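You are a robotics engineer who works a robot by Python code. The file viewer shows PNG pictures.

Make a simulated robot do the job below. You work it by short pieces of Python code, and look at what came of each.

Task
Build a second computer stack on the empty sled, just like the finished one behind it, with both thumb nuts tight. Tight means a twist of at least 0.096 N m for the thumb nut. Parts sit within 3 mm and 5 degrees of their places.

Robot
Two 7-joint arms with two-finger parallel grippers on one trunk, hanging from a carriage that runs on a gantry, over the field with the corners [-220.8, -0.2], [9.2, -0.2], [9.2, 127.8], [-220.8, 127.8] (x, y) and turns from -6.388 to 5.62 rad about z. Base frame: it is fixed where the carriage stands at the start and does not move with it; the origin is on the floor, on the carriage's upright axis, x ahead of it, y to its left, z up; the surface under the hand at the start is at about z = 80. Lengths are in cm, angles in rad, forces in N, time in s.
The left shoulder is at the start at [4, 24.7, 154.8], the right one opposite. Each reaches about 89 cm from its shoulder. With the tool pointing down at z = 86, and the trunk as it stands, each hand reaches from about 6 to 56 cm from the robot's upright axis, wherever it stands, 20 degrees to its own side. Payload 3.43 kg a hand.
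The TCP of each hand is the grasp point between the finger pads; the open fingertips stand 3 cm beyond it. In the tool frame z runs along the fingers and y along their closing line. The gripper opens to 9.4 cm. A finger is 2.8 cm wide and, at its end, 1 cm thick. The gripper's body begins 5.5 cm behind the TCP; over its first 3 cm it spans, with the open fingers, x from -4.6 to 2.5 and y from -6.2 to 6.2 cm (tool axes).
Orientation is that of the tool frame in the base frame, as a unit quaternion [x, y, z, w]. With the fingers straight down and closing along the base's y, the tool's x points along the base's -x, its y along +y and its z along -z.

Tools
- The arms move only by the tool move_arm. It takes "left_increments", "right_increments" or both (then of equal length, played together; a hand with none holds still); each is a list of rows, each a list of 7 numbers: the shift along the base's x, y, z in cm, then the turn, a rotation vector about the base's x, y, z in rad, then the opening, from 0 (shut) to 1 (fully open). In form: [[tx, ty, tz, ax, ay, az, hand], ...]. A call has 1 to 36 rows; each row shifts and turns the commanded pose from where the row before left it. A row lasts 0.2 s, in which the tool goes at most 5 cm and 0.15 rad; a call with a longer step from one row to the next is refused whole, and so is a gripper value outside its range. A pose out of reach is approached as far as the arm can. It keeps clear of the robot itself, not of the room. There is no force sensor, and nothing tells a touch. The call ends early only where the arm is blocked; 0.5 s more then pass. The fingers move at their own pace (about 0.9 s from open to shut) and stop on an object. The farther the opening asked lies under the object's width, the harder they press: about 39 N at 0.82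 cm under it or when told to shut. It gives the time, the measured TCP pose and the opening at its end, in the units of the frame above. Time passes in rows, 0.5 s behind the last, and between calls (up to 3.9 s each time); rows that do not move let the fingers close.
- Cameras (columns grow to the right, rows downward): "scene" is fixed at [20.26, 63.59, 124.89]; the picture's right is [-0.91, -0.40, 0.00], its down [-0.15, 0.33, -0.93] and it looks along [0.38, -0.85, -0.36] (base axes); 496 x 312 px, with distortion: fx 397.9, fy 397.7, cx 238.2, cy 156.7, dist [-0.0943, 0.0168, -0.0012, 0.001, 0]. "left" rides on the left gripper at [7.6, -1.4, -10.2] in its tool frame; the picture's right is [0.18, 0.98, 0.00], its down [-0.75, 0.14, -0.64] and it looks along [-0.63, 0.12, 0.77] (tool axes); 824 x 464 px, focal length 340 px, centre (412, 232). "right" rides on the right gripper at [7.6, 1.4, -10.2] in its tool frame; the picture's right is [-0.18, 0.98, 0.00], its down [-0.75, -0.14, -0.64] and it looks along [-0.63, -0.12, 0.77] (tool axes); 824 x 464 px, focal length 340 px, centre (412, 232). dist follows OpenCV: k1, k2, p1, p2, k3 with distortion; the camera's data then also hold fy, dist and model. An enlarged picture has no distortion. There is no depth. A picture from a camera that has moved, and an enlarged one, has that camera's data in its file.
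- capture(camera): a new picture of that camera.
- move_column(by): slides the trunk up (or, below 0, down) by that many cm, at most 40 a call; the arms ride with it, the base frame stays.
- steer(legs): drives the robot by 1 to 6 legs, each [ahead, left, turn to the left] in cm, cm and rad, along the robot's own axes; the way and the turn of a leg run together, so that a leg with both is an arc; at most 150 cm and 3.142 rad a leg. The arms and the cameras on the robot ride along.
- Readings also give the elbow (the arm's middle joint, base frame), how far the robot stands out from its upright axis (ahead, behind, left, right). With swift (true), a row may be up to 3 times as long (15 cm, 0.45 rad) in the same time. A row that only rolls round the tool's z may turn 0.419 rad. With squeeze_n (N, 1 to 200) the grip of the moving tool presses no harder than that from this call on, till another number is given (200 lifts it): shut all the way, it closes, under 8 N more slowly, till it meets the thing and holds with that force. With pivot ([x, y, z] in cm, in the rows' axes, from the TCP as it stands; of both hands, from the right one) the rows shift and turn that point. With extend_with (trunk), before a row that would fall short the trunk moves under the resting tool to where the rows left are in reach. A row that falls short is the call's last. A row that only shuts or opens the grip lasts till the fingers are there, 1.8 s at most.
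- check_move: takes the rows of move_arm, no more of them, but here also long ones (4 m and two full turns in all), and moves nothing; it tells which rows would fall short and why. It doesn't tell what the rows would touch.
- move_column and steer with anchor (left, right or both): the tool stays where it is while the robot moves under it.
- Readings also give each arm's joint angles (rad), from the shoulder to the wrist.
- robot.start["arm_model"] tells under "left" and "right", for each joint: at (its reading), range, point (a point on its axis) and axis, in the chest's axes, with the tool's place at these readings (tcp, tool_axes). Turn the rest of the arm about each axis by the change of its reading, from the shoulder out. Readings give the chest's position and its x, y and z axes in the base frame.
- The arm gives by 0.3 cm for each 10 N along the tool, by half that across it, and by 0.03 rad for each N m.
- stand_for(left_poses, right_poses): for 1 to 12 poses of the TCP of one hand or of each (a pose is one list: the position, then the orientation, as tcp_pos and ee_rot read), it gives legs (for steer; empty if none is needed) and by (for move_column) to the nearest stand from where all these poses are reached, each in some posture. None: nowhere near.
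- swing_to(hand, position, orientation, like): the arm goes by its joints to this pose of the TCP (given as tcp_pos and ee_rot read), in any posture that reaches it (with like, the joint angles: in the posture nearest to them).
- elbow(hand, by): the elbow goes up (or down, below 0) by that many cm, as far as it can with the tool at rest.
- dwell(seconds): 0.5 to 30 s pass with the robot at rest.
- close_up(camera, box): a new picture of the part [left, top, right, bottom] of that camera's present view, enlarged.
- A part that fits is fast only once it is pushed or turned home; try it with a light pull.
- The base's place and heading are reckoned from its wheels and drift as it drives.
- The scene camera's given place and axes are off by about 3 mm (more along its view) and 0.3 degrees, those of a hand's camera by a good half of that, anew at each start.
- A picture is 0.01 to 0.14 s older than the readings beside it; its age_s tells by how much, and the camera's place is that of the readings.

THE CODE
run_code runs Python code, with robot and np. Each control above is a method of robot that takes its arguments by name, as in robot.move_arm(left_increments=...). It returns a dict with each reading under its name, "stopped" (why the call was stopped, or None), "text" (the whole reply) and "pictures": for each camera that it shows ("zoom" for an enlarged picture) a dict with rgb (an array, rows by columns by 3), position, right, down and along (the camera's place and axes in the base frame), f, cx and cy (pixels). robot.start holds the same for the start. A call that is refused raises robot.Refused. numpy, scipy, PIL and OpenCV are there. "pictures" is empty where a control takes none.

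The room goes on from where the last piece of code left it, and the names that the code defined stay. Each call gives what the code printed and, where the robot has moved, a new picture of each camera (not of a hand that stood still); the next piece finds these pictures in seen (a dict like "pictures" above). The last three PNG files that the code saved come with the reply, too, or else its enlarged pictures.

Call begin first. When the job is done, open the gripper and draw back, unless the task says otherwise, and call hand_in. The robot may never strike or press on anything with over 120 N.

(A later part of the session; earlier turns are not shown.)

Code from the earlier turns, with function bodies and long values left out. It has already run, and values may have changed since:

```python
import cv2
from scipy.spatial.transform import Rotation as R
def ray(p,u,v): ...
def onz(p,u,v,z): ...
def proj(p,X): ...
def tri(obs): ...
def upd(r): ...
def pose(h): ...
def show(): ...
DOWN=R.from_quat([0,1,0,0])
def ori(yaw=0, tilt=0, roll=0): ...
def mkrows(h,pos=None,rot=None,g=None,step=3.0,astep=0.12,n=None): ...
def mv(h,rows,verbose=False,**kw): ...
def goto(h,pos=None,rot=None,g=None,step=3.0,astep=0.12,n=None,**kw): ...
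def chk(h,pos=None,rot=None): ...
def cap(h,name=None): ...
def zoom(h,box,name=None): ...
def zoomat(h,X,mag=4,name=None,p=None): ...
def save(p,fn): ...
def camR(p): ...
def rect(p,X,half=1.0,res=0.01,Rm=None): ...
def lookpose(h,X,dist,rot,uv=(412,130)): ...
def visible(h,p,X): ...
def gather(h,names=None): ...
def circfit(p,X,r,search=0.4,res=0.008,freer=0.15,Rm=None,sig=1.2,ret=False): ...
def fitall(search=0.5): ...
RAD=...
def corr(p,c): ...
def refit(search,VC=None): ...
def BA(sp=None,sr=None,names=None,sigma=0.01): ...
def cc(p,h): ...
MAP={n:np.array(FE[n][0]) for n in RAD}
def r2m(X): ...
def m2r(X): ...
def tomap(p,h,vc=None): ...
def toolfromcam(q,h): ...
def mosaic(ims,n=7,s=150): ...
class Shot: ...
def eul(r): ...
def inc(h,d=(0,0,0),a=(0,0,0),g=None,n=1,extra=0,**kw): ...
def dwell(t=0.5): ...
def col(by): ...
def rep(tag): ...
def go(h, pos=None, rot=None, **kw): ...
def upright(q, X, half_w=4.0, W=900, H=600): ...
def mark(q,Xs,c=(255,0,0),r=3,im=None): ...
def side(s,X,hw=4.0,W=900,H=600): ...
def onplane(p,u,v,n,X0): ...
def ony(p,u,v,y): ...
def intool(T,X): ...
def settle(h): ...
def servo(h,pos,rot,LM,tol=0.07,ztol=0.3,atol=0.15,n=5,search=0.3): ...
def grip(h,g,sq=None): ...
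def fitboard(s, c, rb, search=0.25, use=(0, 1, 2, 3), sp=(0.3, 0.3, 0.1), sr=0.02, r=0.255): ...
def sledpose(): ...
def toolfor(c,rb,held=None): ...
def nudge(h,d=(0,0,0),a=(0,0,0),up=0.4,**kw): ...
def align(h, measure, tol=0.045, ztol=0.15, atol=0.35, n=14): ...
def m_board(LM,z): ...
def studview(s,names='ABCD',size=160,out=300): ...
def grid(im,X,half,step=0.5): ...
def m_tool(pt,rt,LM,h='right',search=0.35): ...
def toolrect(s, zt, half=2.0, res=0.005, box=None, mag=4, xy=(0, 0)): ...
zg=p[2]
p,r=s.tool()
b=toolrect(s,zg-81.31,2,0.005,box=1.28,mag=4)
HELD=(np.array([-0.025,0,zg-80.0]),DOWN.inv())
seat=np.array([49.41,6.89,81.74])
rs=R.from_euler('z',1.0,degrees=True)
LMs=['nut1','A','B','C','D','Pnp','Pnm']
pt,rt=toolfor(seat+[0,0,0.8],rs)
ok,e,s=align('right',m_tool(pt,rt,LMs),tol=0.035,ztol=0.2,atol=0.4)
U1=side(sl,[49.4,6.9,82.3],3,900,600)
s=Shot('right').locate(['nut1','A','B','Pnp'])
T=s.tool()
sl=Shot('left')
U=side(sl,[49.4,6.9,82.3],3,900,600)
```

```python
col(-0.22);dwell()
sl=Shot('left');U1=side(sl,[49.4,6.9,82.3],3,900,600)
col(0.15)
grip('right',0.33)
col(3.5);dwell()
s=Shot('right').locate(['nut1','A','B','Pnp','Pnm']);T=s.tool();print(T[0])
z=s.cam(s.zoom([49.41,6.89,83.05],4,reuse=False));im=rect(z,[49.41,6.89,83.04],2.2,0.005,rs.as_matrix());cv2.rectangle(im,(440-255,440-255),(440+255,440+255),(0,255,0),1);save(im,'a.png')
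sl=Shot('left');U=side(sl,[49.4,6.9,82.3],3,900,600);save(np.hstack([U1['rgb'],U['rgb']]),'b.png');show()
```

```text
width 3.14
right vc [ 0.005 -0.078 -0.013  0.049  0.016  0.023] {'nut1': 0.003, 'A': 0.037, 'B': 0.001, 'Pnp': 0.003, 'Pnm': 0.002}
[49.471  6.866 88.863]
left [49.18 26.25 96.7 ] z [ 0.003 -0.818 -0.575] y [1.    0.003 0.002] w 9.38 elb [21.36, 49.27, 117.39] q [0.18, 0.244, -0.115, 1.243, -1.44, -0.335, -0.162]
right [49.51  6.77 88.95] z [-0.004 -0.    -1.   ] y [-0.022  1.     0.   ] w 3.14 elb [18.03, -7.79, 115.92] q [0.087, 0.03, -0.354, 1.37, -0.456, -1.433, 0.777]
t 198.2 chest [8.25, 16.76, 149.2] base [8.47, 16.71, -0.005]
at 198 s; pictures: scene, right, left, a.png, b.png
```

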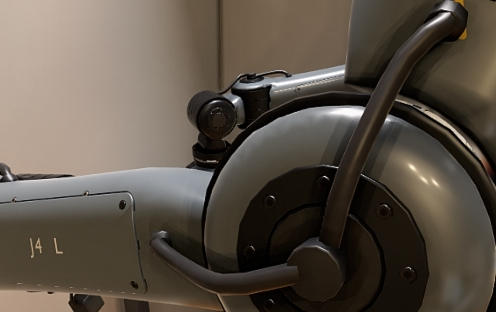

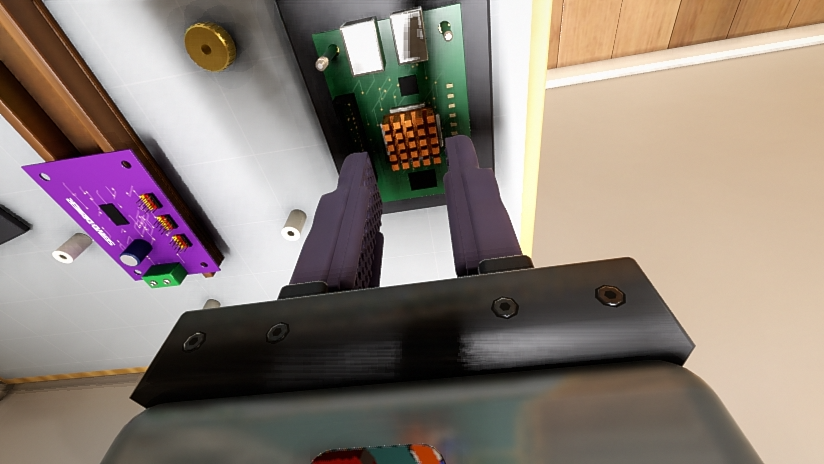

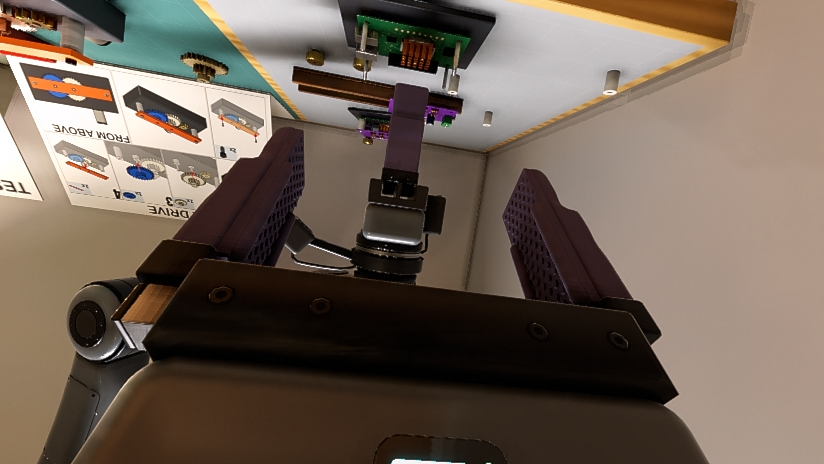

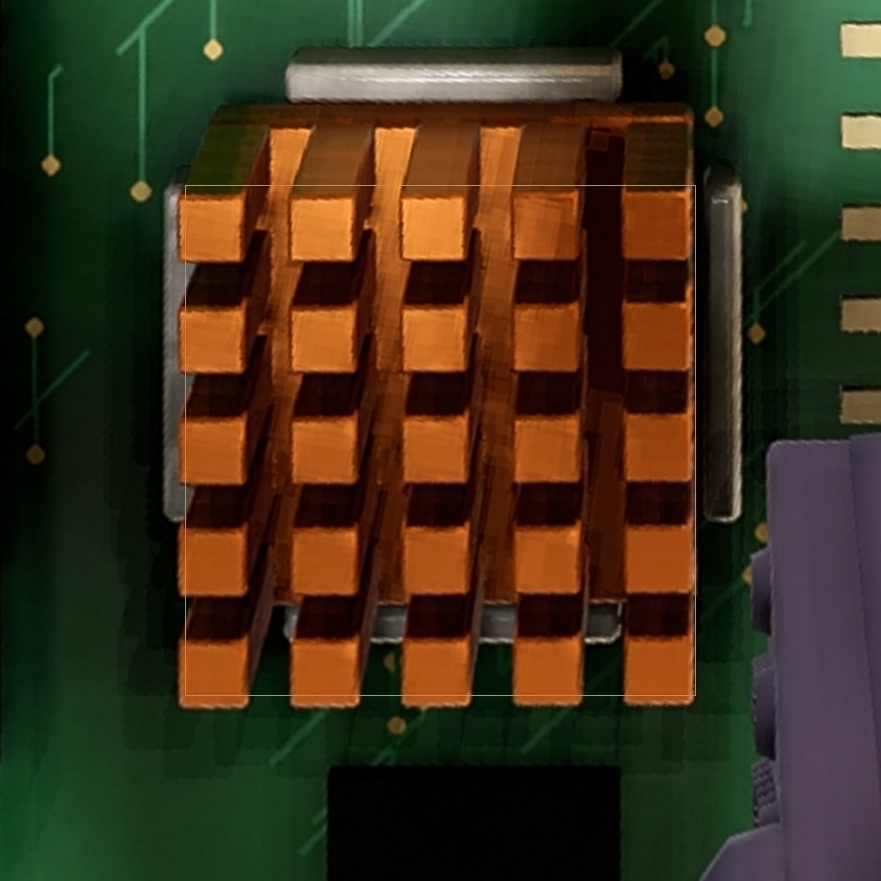

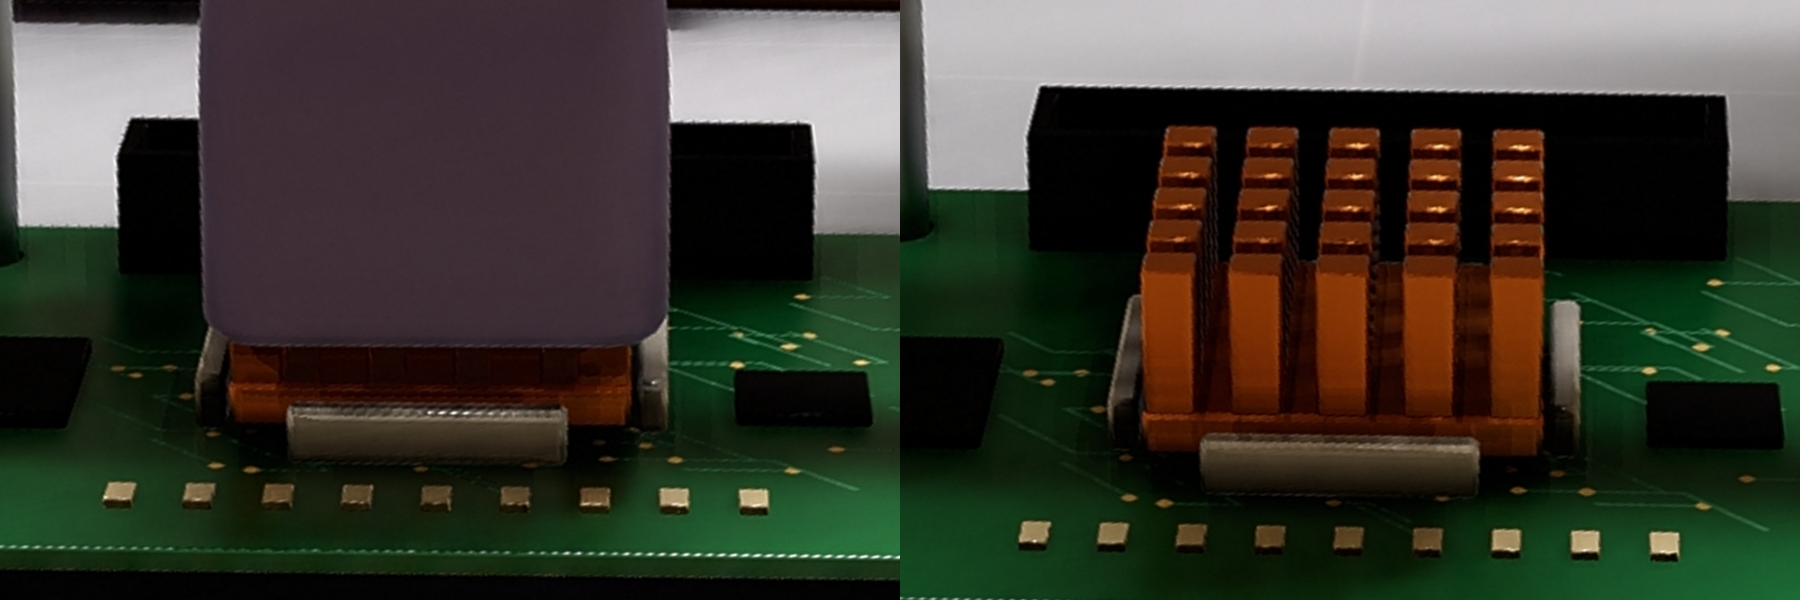

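```python
inc('right',(0,0,4.5),n=2);col(-4.0)
ZS=81.92
def find(s,X,r,search=0.5,name=''):
    F=s.circ(X,r,search,name);F=s.circ(F['X'],r,0.06,name);return F
def m_obj(X0,r,tt,rt,LM,h='right',search=0.6):
    # keep the object's top centre at tool point tt
    st={'X':np.array(X0,float)}
    def f():
        s=Shot(h)
        L=[n for n in LM if visible(h,s.cam(),MAP[n])]
        if L: s.locate(L,0.3,verbose=False)
        F=find(s,st['X'],r,search);st['X']=F['X'];s.F=F;T=s.tool()
        print('   obj',F['X'],'r',round(F['r'],3),'score',round(F['score'],2),getattr(s,'err',''))
        return F['X']-rt.apply(tt)-T[0],(rt*T[1].inv()).as_rotvec(degrees=True),s
    return f
rt=ori(1.0)
go('right',[55,-2.23,89.3],rt,g=0.38);go('right',[55,-2.23,87.4],rt);settle('right')
ok,e,s=align('right',m_obj([55,-2.23,ZS],0.6,[0,0,5.5],rt,['Pnp','Pnm','C','sp3','sp4']),tol=0.1,ztol=0.3,atol=0.5);save(mosaic(s.vis),'m.png');show()
```

```text
obj [54.98  -2.236 81.92 ] r 0.596 score 1.15 {'Pnp': 0.038, 'Pnm': 0.004, 'C': 0.001, 'sp3': 0.003, 'sp4': 0.002}
 align 0 [0.083 0.083 0.043] [ 0.176  0.258 -0.194]
   obj [54.98  -2.236 81.92 ] r 0.596 score 1.14 {'Pnp': 0.002, 'Pnm': 0.005, 'C': 0.002, 'sp3': 0.003, 'sp4': 0.003}
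 align 1 [-0.053  0.033  0.059] [ 0.364 -0.203 -0.198]
left [49.17 26.12 92.49] z [ 0.003 -0.818 -0.575] y [1.    0.003 0.002] w 9.38 elb [21.54, 48.95, 113.69] q [0.18, 0.244, -0.117, 1.232, -1.436, -0.335, -0.173]
right [55.11 -2.22 87.37] z [-0.004 -0.006 -1.   ] y [-0.022  1.    -0.006] w 3.55 elb [20.83, -8.84, 112.71] q [0.169, 0.037, -0.096, 1.323, -0.536, -1.478, 0.597]
t 203.9 chest [8.15, 16.82, 145.49] base [8.47, 16.71, -0.005]
at 204 s; pictures: scene, right, left, m.png
```

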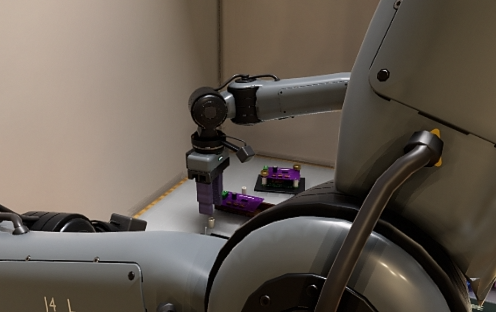

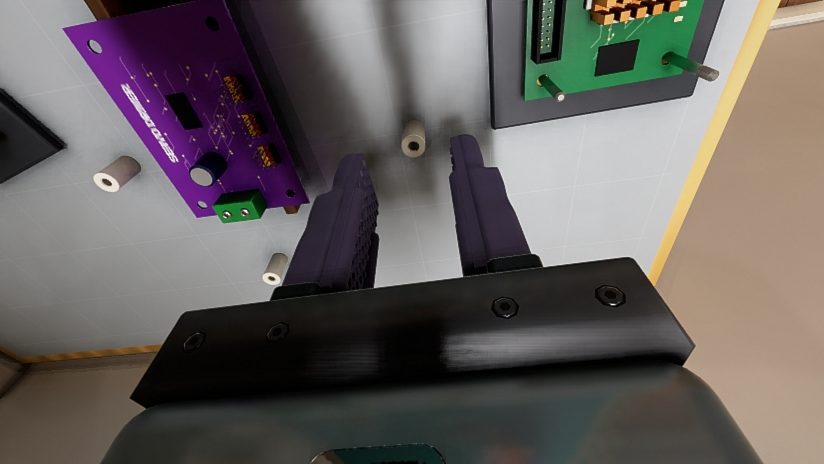

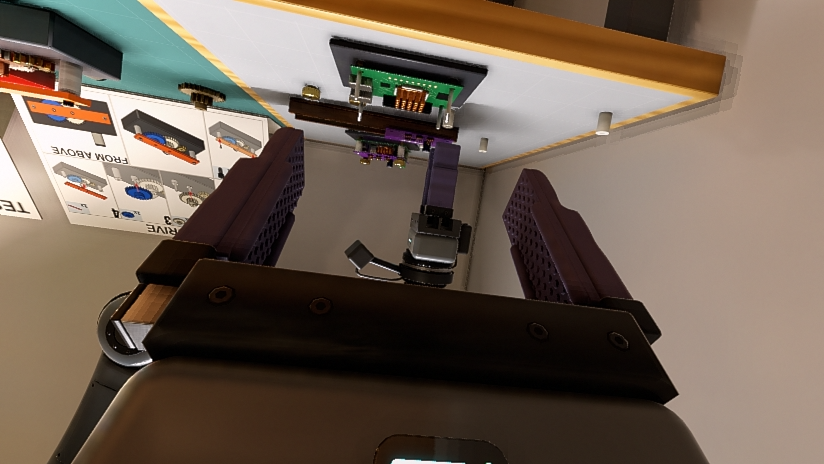

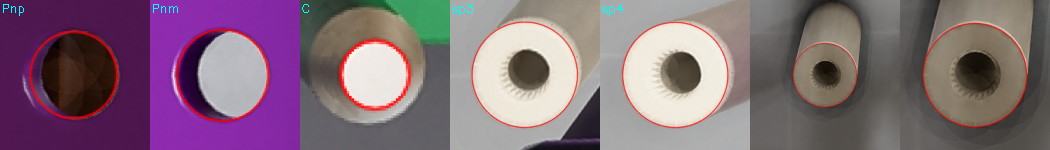

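```python
def descend_check(s,ztcp,X,r,LM,h='right'):
    col(ztcp-s.tool()[0][2]);dwell()
    s=Shot(h);L=[n for n in LM if visible(h,s.cam(),MAP[n])]
    if L: s.locate(L,0.3)
    F=find(s,X,r,0.5);T=s.tool();t=intool(T,F['X']);print('tcp',T[0],eul(T[1]),'obj',F['X'],'in tool',t,'r',F['r'],'score',F['score']);s.F=F;return s,t
s,t=descend_check(s,84.25,s.F['X'],0.6,['Pnp','Pnm','C','sp3','sp4']);T0=s.tool();v=s.vis
if abs(t[1])<0.15 and abs(t[0])<0.2 and s.F['score']>0.8:
    grip('right',0.19,8);grip('right',0,8);col(3.0);dwell()
    s=Shot('right');save(toolrect(s,t[2],1.5,0.005,box=0.6,mag=5),'a.png')
    sl=Shot('left');U=side(sl,[55,-2.2,84],3,900,600);save(U,'b.png')
save(mosaic(v),'m.png')
```

```text
right vc [-0.095  0.053  0.036 -0.034  0.096 -0.087] {'Pnp': 0.006, 'Pnm': 0.003, 'C': 0.001, 'sp4': 0.002}
tcp [55.104 -2.237 84.24 ] [-0.4    0.204  1.213] obj [54.968 -2.243 81.92 ] in tool [0.128 0.013 2.32 ] r 0.5965600645022019 score 1.215485392998093
width 2.31
width 1.04
at 211 s; pictures: scene, right, a.png, b.png, m.png
```

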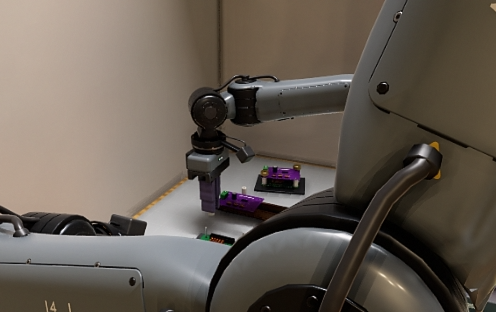

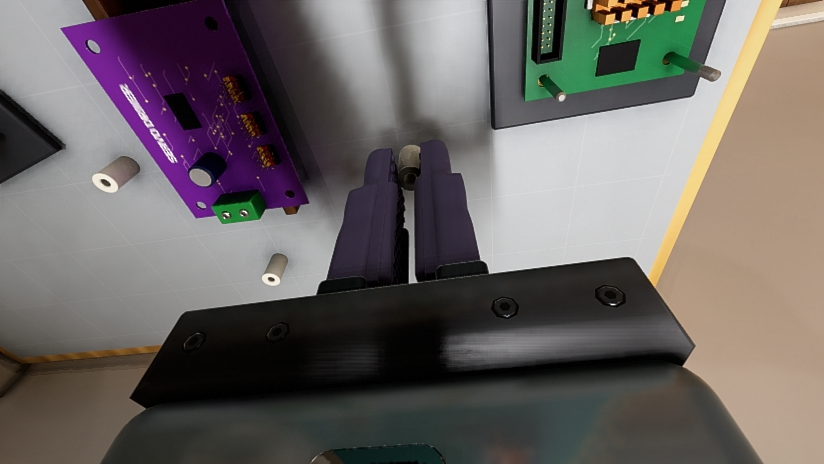

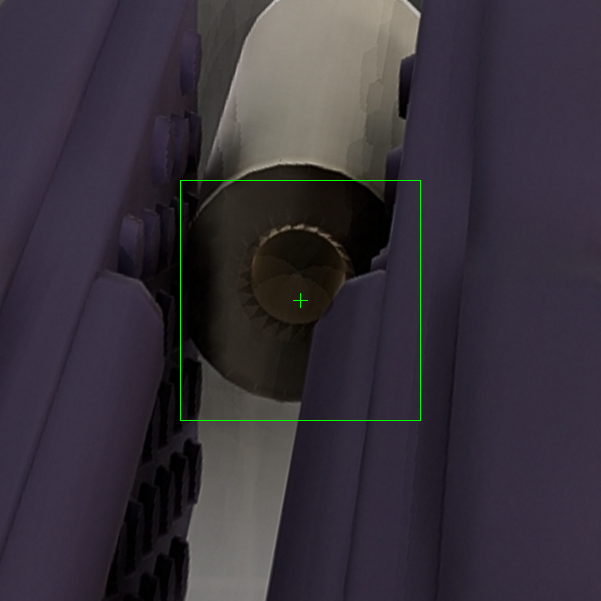

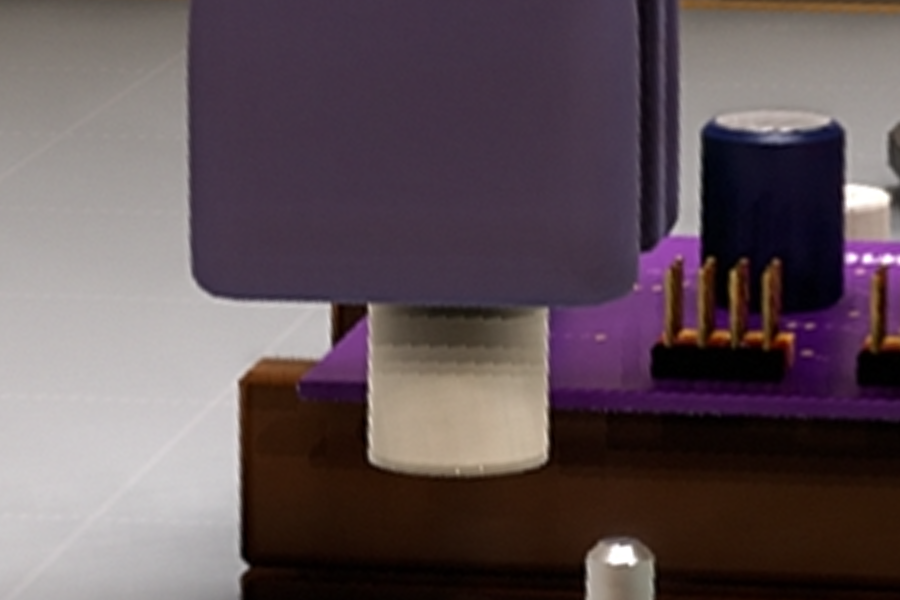

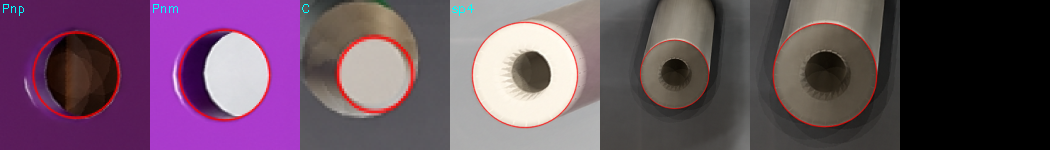

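```python
def heldcirc(s,t,r,search=0.2):
    T=s.tool();F=s.circ(T[0]+T[1].apply(t),r,search,'held',Rm=(T[1]*DOWN.inv()).as_matrix(),freer=0.01);tt=intool(T,F['X']);print('held',tt,F['r'],F['score']);return tt
tt=heldcirc(s,[0.1,0,t[2]],0.6);v=s.vis
for n in('sp2','Gfp','Gfm','Gnp','Gnm'): MAP.pop(n,None)
def views(s,n,z0):
    X=MAP[n];a=s.cam(s.zoom(X+[0,0,0.4],6,reuse=False));u,v=proj(a,X+[0,0,0.4])[0]
    im=a['rgb'].copy()
    pts=proj(a,[X+[0,0,k] for k in(-1.5,2.5)]);cv2.line(im,tuple((pts[0]*16).astype(int)),tuple((pts[1]*16).astype(int)),(255,0,0),1,cv2.LINE_AA,4)
    im=cv2.resize(cv2.getRectSubPix(im,(400,400),(float(u),float(v))),(600,600))
    sl=Shot('left');U=side(sl,[X[0],X[1],z0],2.2,700,600);return np.hstack([im,U['rgb']])
def hover(n,tb,rt,LM,gap=0.4,tol=0.04):
    X=MAP[n]
    pt=X+[0,0,gap]-rt.apply(tb);p0=r2m(pose('right')[0]);zt=max(85.4-rt.apply(tb)[2],p0[2])
    if zt>p0[2]+0.2: inc('right',(0,0,zt-p0[2]))
    go('right',[pt[0],pt[1],zt],rt,step=2.5);go('right',pt+[0,0,0.3],rt);settle('right')
    ok,e,s=align('right',m_tool(pt,rt,LM),tol=tol,ztol=0.15,atol=0.45);print(ok,s.err);return s
tb=np.array([tt[0],0,t[2]+2.0]);rt=ori(1.0)
s=hover('C',tb,rt,['Pnp','Pnm','sp3','sp4','D'])
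save(views(s,'C',84.2),'a.png');save(mosaic(v+s.vis),'m.png')
```

```text
held [ 0.088 -0.022  2.32 ] 0.5915175171321811 0.910352692501054
 align 0 [ 0.124 -0.173 -0.236] [-0.249 -0.012 -0.222]
 align 1 [ 0.014  0.055 -0.035] [ 0.248  0.168 -0.209]
 align 2 [0.142 0.075 0.101] [0.156 0.265 0.249]
 align 3 [0.034 0.081 0.088] [ 0.032 -0.324  0.206]
 align 4 [0.033 0.097 0.043] [ 0.03  -0.326  0.205]
 align 5 [ 0.035  0.004 -0.081] [-0.143  0.085 -0.291]
True {'Pnp': 0.005, 'Pnm': 0.002, 'sp4': 0.002, 'D': 0.002}
at 221 s; pictures: scene, right, a.png, m.png
```

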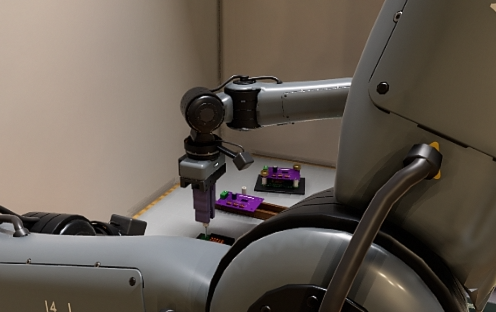

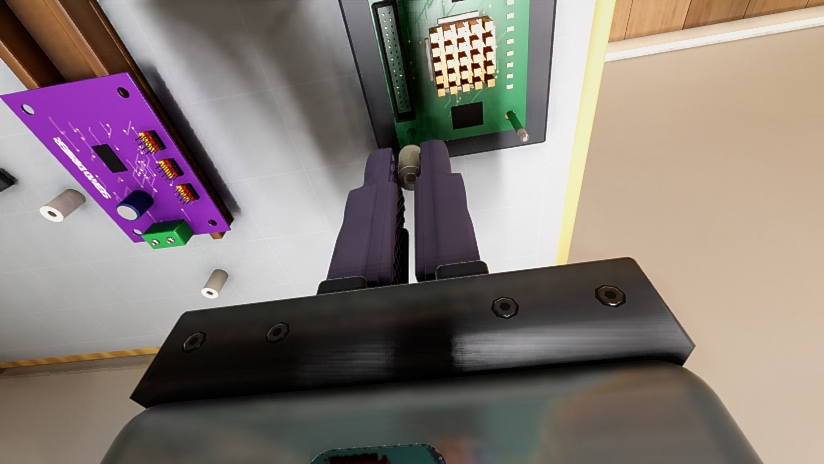

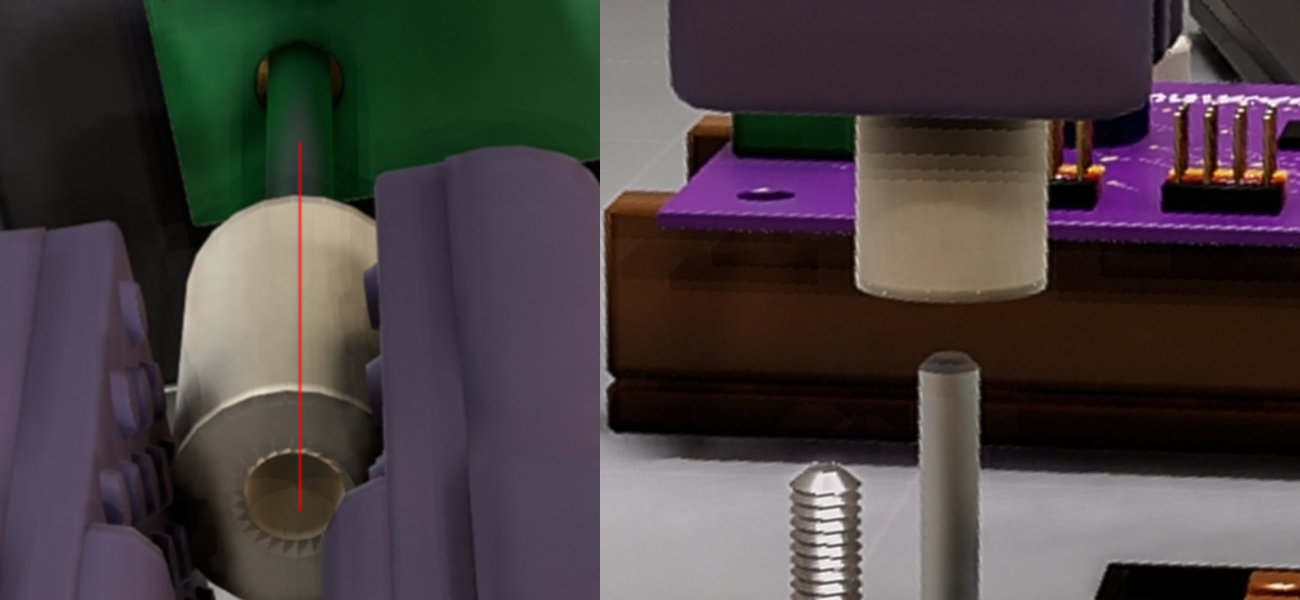

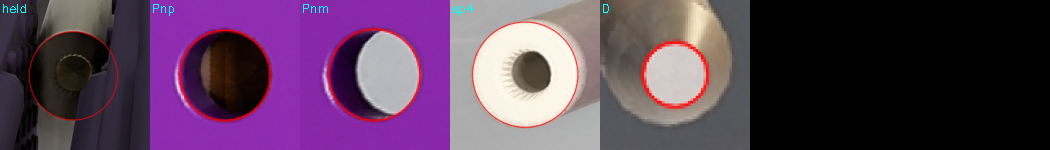

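```python
def zb(s,tb): T=s.tool();return T[0]+T[1].apply(tb)
print(zb(s,tb));col(-1.1);dwell()
s=Shot('right').locate(['Pnp','Pnm','sp4','D']);print(zb(s,tb));heldcirc(s,tt,0.6);save(views(s,'C',83.8),'a.png')
```

```text
[52.9    4.015 84.318]
right vc [ 0.067 -0.074 -0.047  0.082  0.155 -0.102] {'Pnp': 0.004, 'sp4': 0.003, 'D': 0.001}
[52.909  3.989 83.198]
held [ 0.088 -0.02   2.32 ] 0.592653689251243 0.8772908235141339
at 223 s; pictures: scene, right, left, a.png
```

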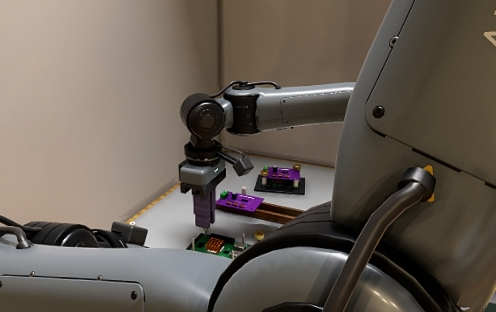

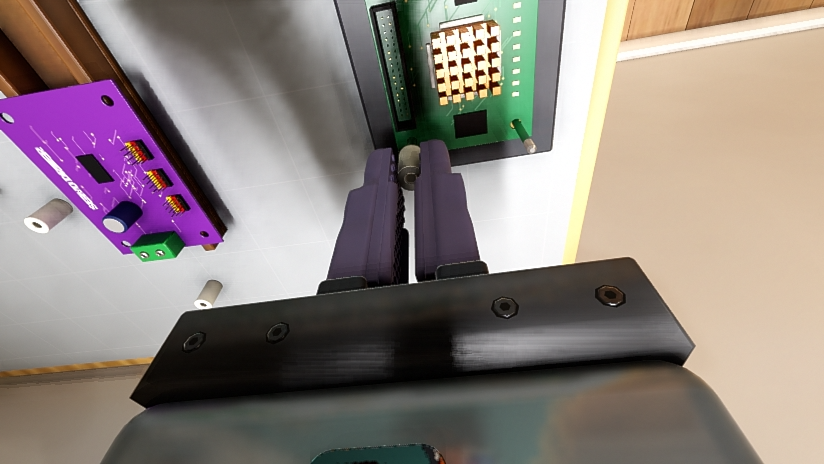

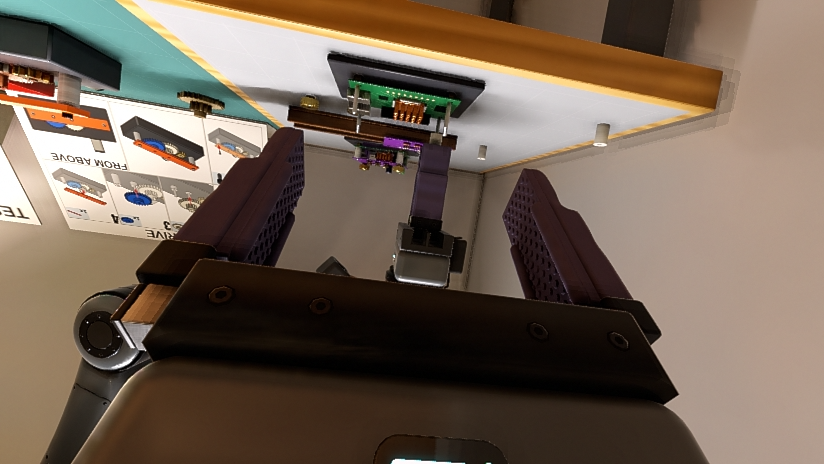

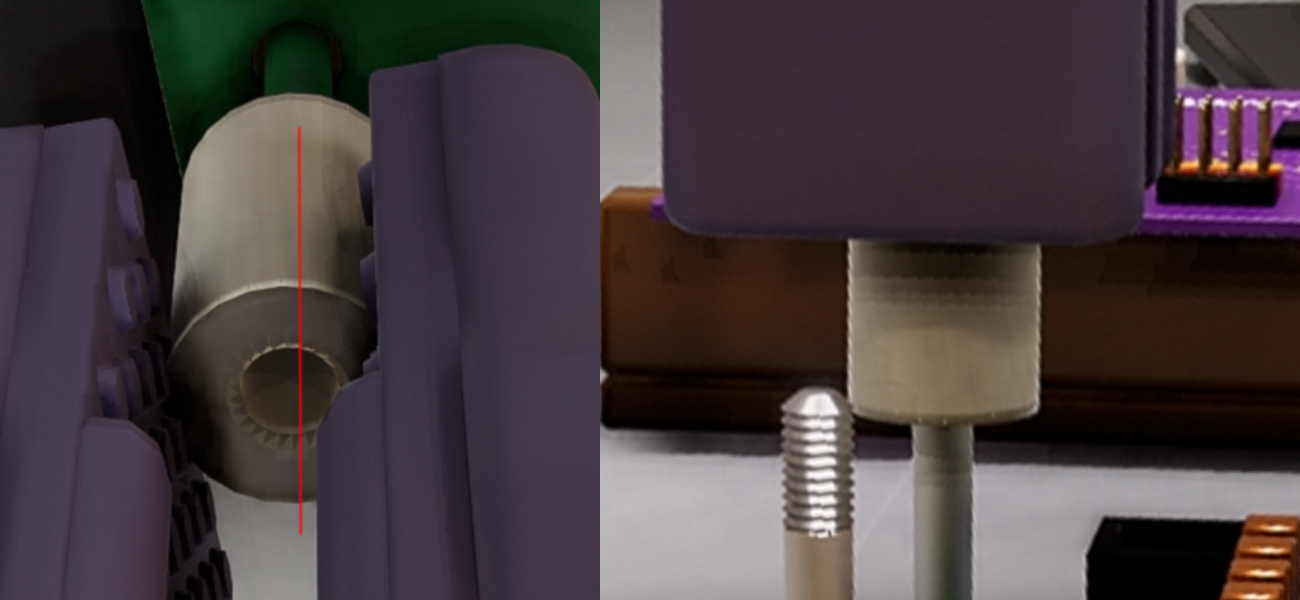

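```python
col(81.5-zb(s,tb)[2]);dwell()
sl=Shot('left');U1=side(sl,[52.9,4,82.5],2.5,700,600)
grip('right',0.2);col(2.9);dwell()
sl=Shot('left');U2=side(sl,[52.9,4,82.5],2.5,700,600);save(np.hstack([U1['rgb'],U2['rgb']]),'a.png')
inc('right',(0,0,1.0),g=0.36)
rt=ori(1.0);X=MAP['sp3'].copy();X[2]=ZS
chk('right',[X[0],X[1],87.3],rt)
go('right',[X[0],X[1],89.5],rt);go('right',[X[0],X[1],87.3],rt);settle('right');show()
ok,e,s=align('right',m_obj(X,0.6,[0,0,5.4],rt,['Pnp','Pnm','sp4']),tol=0.1,ztol=0.3,atol=0.5);save(mosaic(s.vis),'m.png')
```

```text
width 1.84
every row is in reach
left [49.1  26.16 92.54] z [ 0.003 -0.818 -0.575] y [1.    0.003 0.002] w 9.38 elb [21.03, 49.05, 113.3] q [0.178, 0.244, -0.115, 1.244, -1.44, -0.337, -0.162]
right [ 63.2  -13.31  87.05] z [-0.004 -0.006 -1.   ] y [-0.016  1.    -0.006] w 3.38 elb [29.25, -12.91, 116.39] q [0.443, 0.147, 0.031, 0.929, -0.546, -1.351, 0.426]
t 231.0 chest [8.2, 16.74, 145.24] base [8.47, 16.71, -0.005]
   obj [ 63.132 -13.392  81.92 ] r 0.609 score 1.13 
 align 0 [-0.048 -0.084  0.116] [ 0.325 -0.177  0.302]
at 231 s; pictures: scene, right, left, a.png, m.png
```

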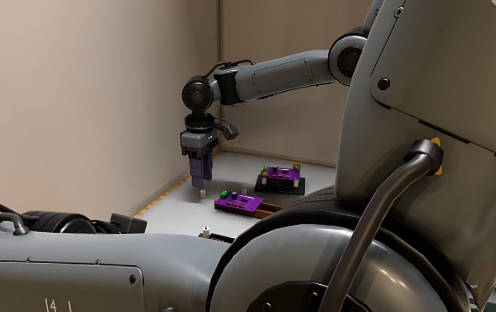

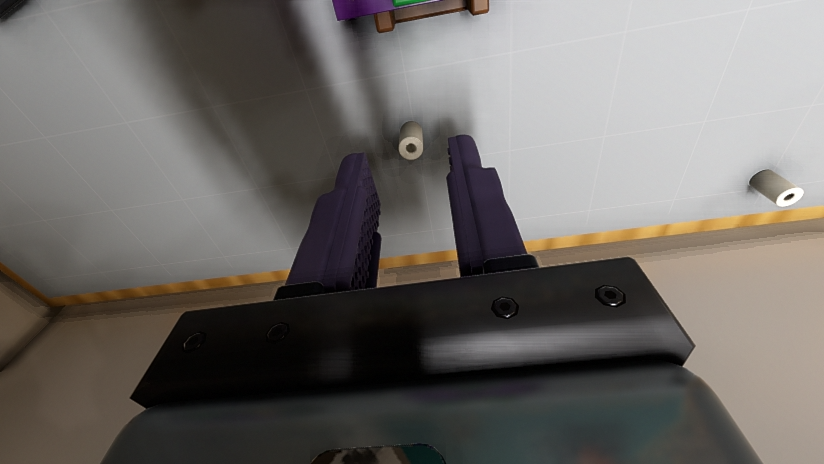

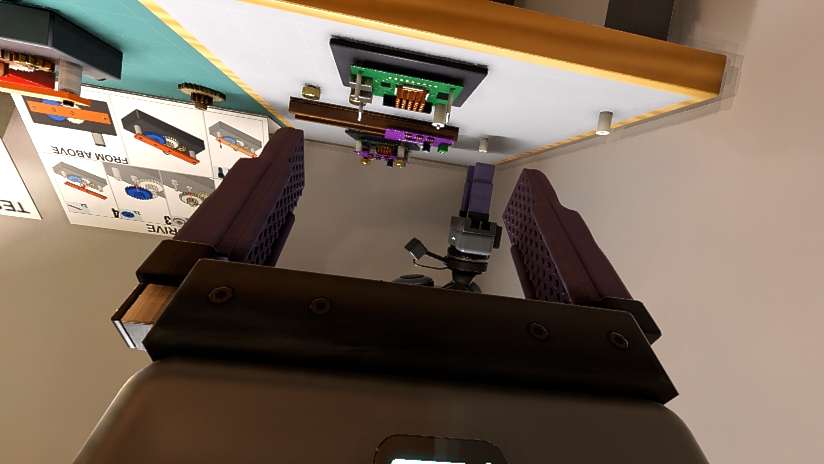

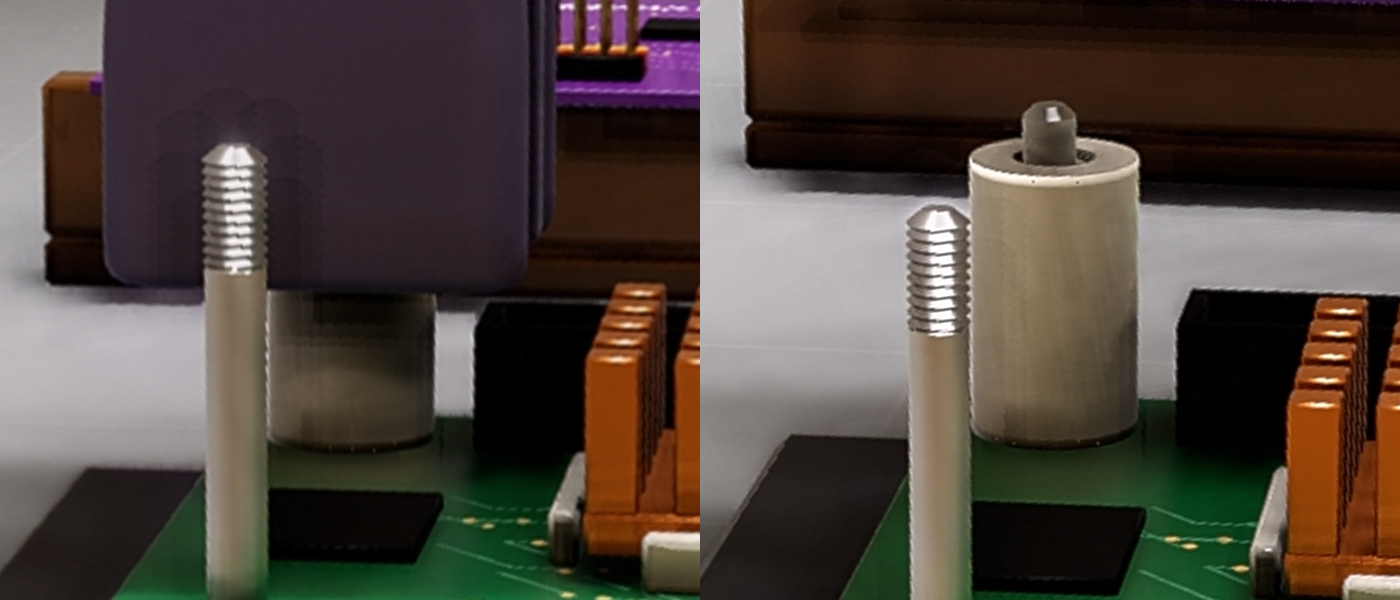

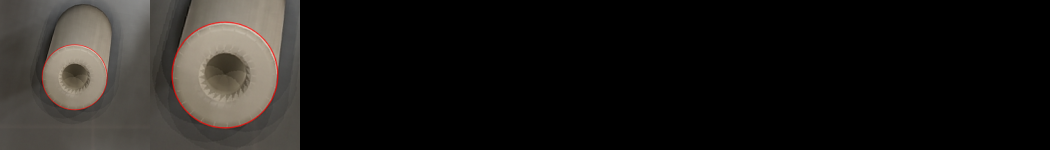

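```python
X1=onz(s.cam(),790,196,ZS);F=find(s,X1,0.6);SP1=F['X'];print('sp1',SP1,F['r'])
def pick_spacer(s,LM,ztcp=84.3,lift=3.0):
    s,t=descend_check(s,ztcp,s.F['X'],0.6,LM);v=s.vis
    if not(abs(t[1])<0.15 and abs(t[0])<0.25 and s.F['score']>0.8):
        save(mosaic(v),'m.png');raise Exception('spacer not centred')
    T0=s.tool()
    grip('right',0.19,8);grip('right',0,8);col(lift);dwell()
    s=Shot('right');tt=heldcirc(s,[t[0],0,t[2]],0.6);return tt,v+s.vis,T0
tt,v,T0=pick_spacer(s,['Pnp','Pnm','sp4'])
MAP.pop('sp3',None)
tb=np.array([tt[0],0,tt[2]+2.0])
s=hover('A',tb,rt,['nut1','nut2','Pnp','Pnm','B','D'])
save(views(s,'A',84.7),'a.png');save(mosaic(v+s.vis),'m.png')
```

```text
sp1 [69.408  6.381 81.92 ] 0.6005100159000425
tcp [ 63.052 -13.372  84.278] [-0.359  0.305  0.867] obj [ 63.037 -13.398  81.92 ] in tool [ 0.003 -0.012  2.359] r 0.6003037637588714 score 1.0683974143994055
width 1.73
width 1.11
held [ 0.005 -0.028  2.359] 0.5970334074959612 1.0291113356607111
 align 0 [ 0.013  0.026 -0.194] [ 0.378 -0.15  -0.367]
 align 1 [ 0.033 -0.084  0.011] [ 0.439 -0.238 -0.357]
 align 2 [-0.07  -0.015  0.002] [-0.264  0.128  0.138]
 align 3 [-0.079 -0.017 -0.077] [-0.287  0.018  0.133]
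 align 4 [-0.174 -0.104 -0.064] [ 0.372 -0.133  0.127]
 align 5 [ 0.002 -0.093 -0.038] [-0.109  0.034 -0.214]
 align 6 [-0.006  0.045  0.011] [-0.139  0.028 -0.235]
 align 7 [-0.068 -0.     0.012] [-0.128  0.085 -0.234]
 align 8 [0.021 0.018 0.008] [-0.12   0.082  0.269]
True {'nut1': 0.001, 'nut2': 0.005, 'Pnp': 0.001, 'Pnm': 0.002, 'B': 0.004, 'D': 0.001}
at 255 s; pictures: scene, right, a.png, m.png
```

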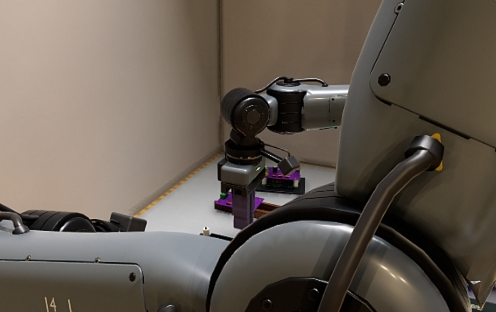

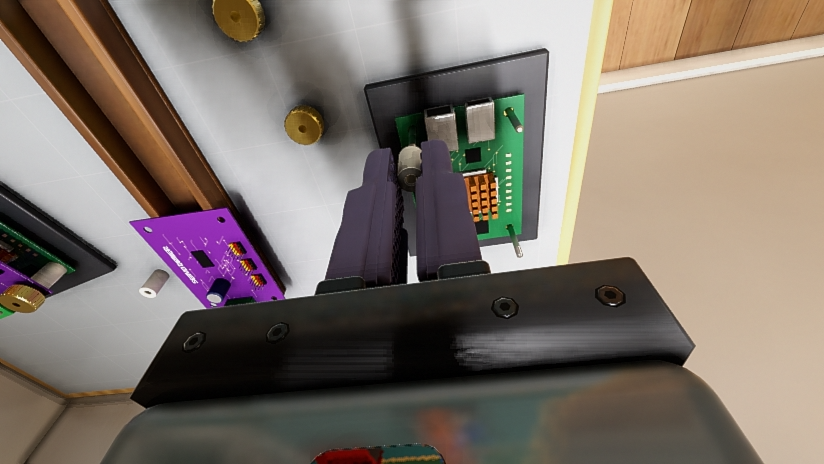

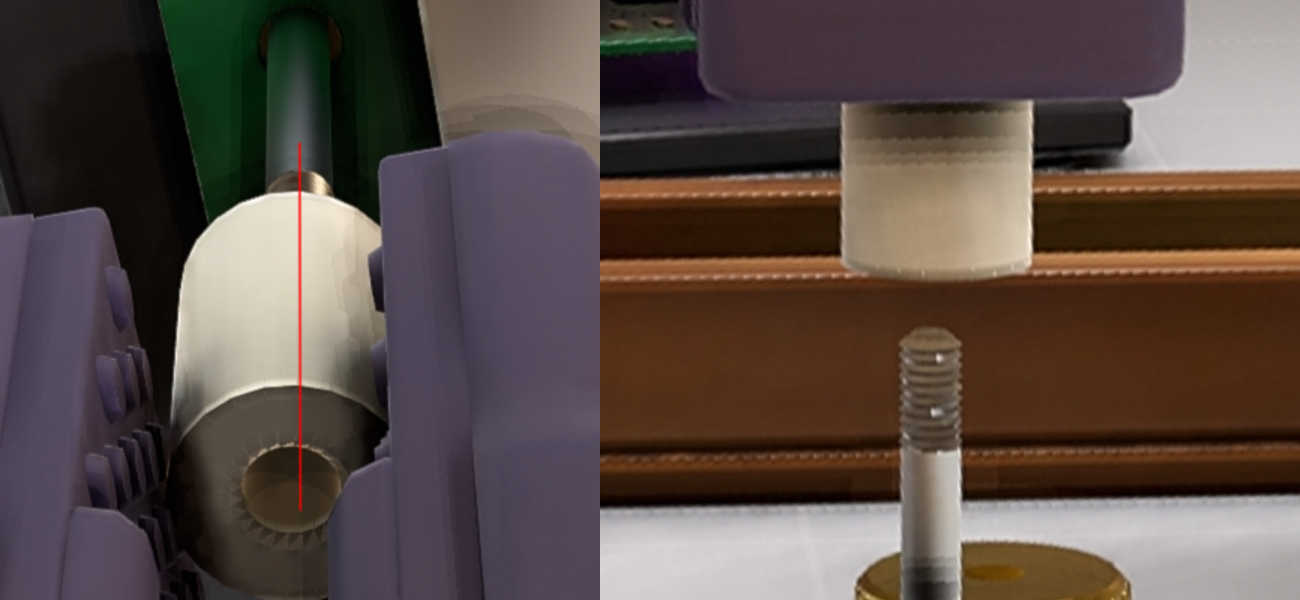

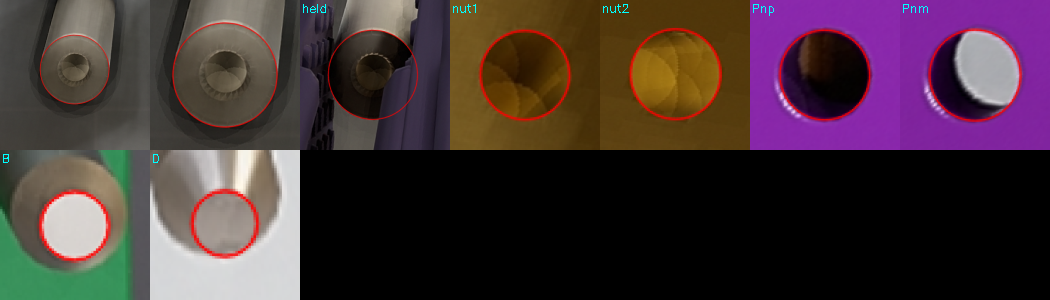

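```python
def insert(s,n,tb,tt,LM,zend=81.52,first=-1.1,up=3.3,r=0.6):
    z0=zb(s,tb);col(first);dwell()
    s=Shot('right').locate(LM);z1=zb(s,tb);t2=heldcirc(s,tt,r);print(z0,z1)
    X=MAP[n];sl=Shot('left');U0=side(sl,[X[0],X[1],83.2],2.5,600,600)
    if np.linalg.norm(t2-tt)>0.06 or z1[2]>z0[2]+first+0.15:
        save(views(s,n,X[2]),'a.png');raise Exception('did not go on')
    col(zend-z1[2]);dwell()
    sl=Shot('left');U1=side(sl,[X[0],X[1],82.7],2.5,600,600)
    grip('right',0.2);col(up);dwell()
    sl=Shot('left');U2=side(sl,[X[0],X[1],82.7],2.5,600,600);save(np.hstack([U0['rgb'],U1['rgb'],U2['rgb']]),'a.png')
insert(s,'A',tb,tt,['nut1','Pnp','Pnm','B'],zend=81.56)
```

```text
right vc [-0.    -0.053  0.053  0.013 -0.03  -0.039] {'nut1': 0.003, 'Pnp': 0.001, 'Pnm': 0.002, 'B': 0.003}
held [-0.002 -0.025  2.359] 0.6014613920686943 0.95777073229178
[44.897  3.854 84.788] [44.874  3.867 83.671]
width 1.83
at 260 s; pictures: scene, right, a.png
```

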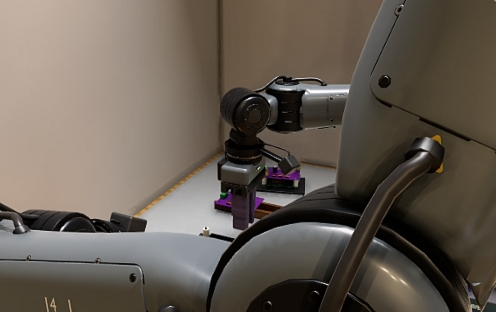

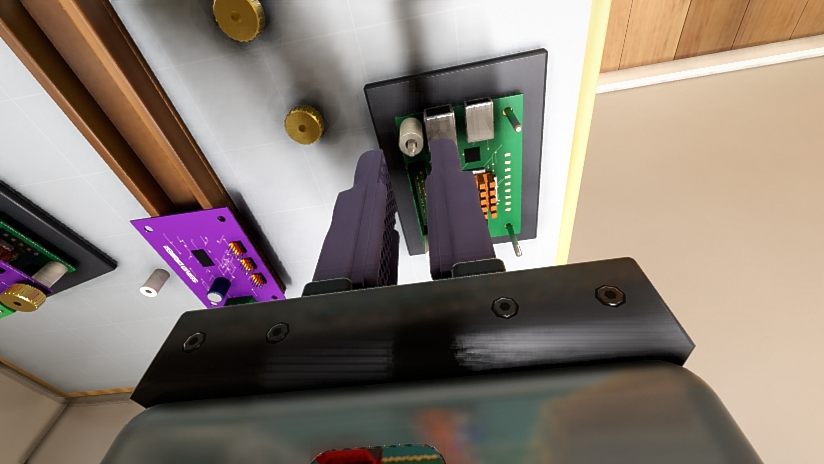

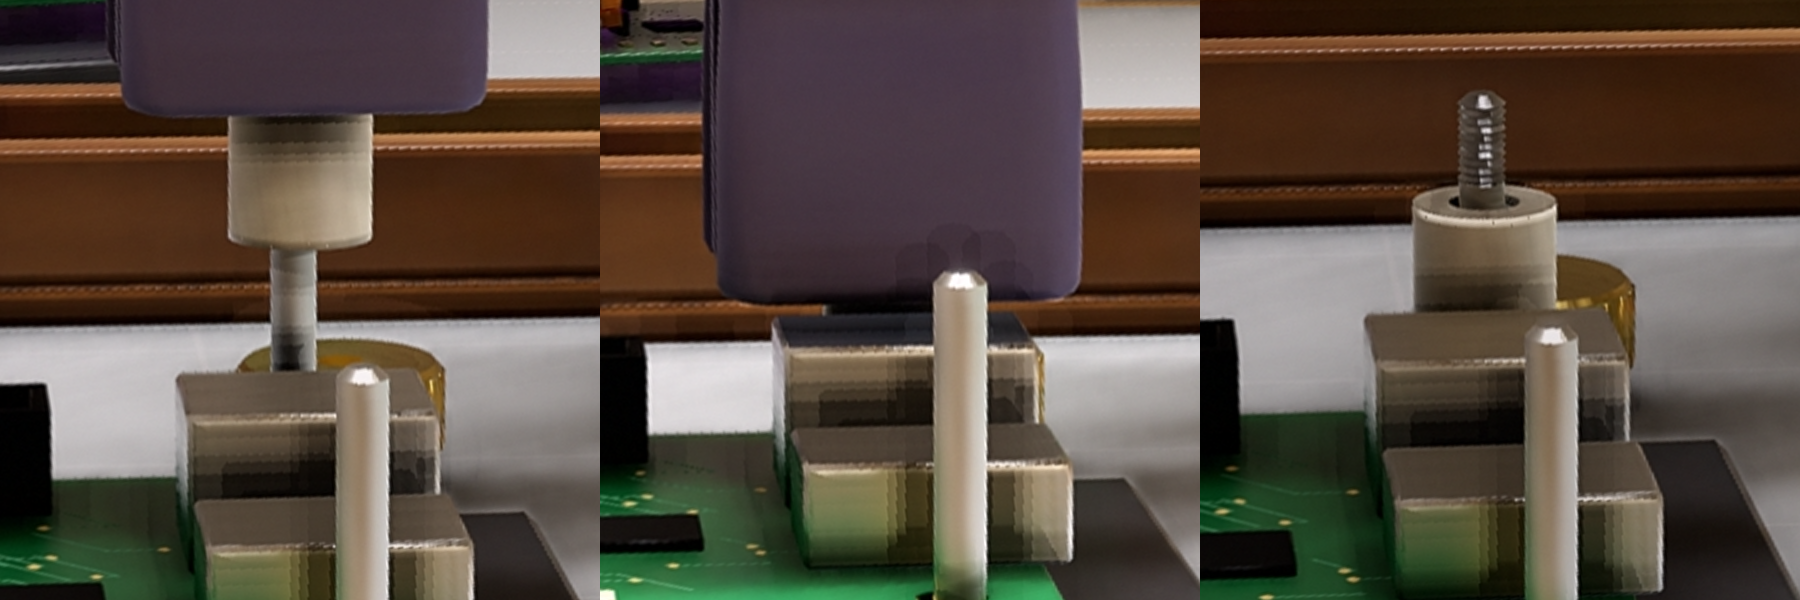

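```python
inc('right',(0,0,0.7),g=0.31)
X=MAP['sp4'].copy();X[2]=ZS
go('right',[X[0],X[1],89.8],rt);go('right',[X[0],X[1],87.3],rt);settle('right');show()
ok,e,s=align('right',m_obj(X,0.6,[0,0,5.4],rt,['Pnp','Pnm']),tol=0.1,ztol=0.3,atol=0.5);save(mosaic(s.vis),'m.png')
```

```text
left [49.19 26.13 92.75] z [ 0.003 -0.818 -0.575] y [1.    0.003 0.002] w 9.38 elb [21.15, 49.29, 113.49] q [0.178, 0.244, -0.112, 1.246, -1.443, -0.339, -0.161]
right [ 54.19 -18.98  87.49] z [ 0.006 -0.002 -1.   ] y [-0.022  1.    -0.002] w 2.95 elb [20.47, -12.63, 112.78] q [0.161, 0.124, 0.291, 1.3, -0.691, -1.461, 0.354]
t 264.6 chest [8.19, 16.82, 145.47] base [8.47, 16.71, -0.005]
   obj [ 54.466 -19.064  81.92 ] r 0.613 score 1.02 
 align 0 [ 0.24  -0.011 -0.325] [ 0.141  0.234 -0.232]
   obj [ 54.431 -18.93   81.92 ] r 0.597 score 1.01 
 align 1 [-0.097  0.018  0.243] [ 0.177  0.243 -0.248]
at 266 s; pictures: scene, right, m.png
```

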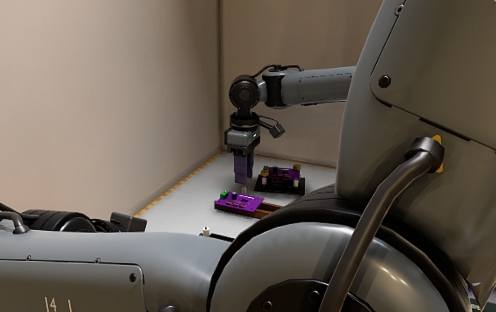

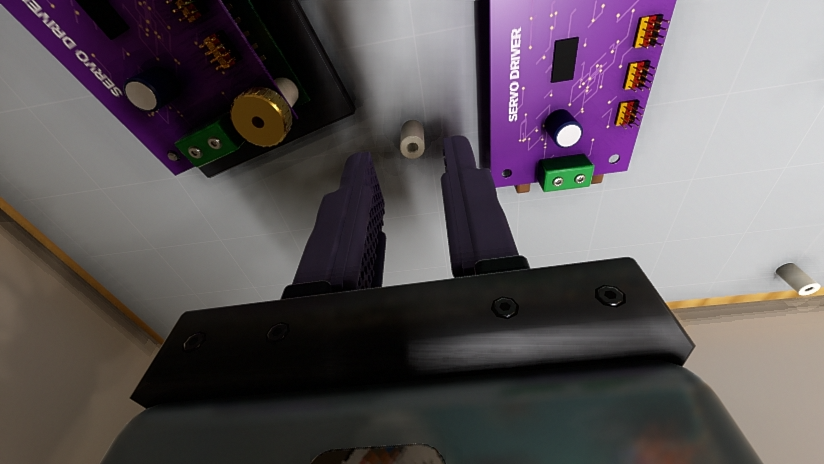

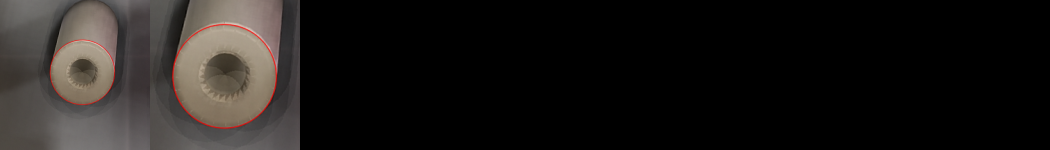

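```python
dv=MAP['Pnp']-MAP['Pnm'];u=np.array([dv[1],-dv[0],0]);u/=np.linalg.norm(u)
MAP['Pfp']=MAP['Pnp']+8.016*u;MAP['Pfm']=MAP['Pnm']+8.016*u;RAD['Pfp']=RAD['Pfm']=0.255
s=Shot('right').locate(['Pfp','Pfm']);s.F=find(s,X,0.6)
tt,v,T0=pick_spacer(s,['Pfp','Pfm'],84.27)
MAP.pop('sp4',None)
tb=np.array([tt[0],0,tt[2]+2.0])
inc('right',(0,0,2.6))
s=hover('B',tb,rt,['nut1','nut2','Pnp','Pnm','A'])
save(views(s,'B',84.2),'a.png');save(mosaic(v+s.vis),'m.png')
```

```text
right vc [-0.037  0.014 -0.044 -0.003 -0.002  0.024] {'Pfp': 0.003, 'Pfm': 0.003}
right vc [-0.049  0.048 -0.056 -0.052  0.012  0.037] {'Pfp': 0.003, 'Pfm': 0.004}
tcp [ 54.475 -18.968  84.232] [-0.126 -0.264  1.234] obj [ 54.428 -18.966  81.92 ] in tool [0.057 0.008 2.312] r 0.5975639639131544 score 1.185279049289252
width 2.26
width 1.06
held [ 0.074 -0.021  2.312] 0.5928337189138361 0.9424460832990665
 align 0 [ 0.104 -0.156  0.032] [ 0.073 -0.371  0.198]
{'nut1': 0.003, 'nut2': 0.002, 'Pnp': 0.004, 'Pnm': 0.002, 'A': 0.021}
 align 1 [0.033 0.021 0.085] [ 0.098 -0.371  0.182]
True {'nut1': 0.003, 'nut2': 0.002, 'Pnp': 0.004, 'Pnm': 0.002, 'A': 0.021}
at 279 s; pictures: scene, right, a.png, m.png
```

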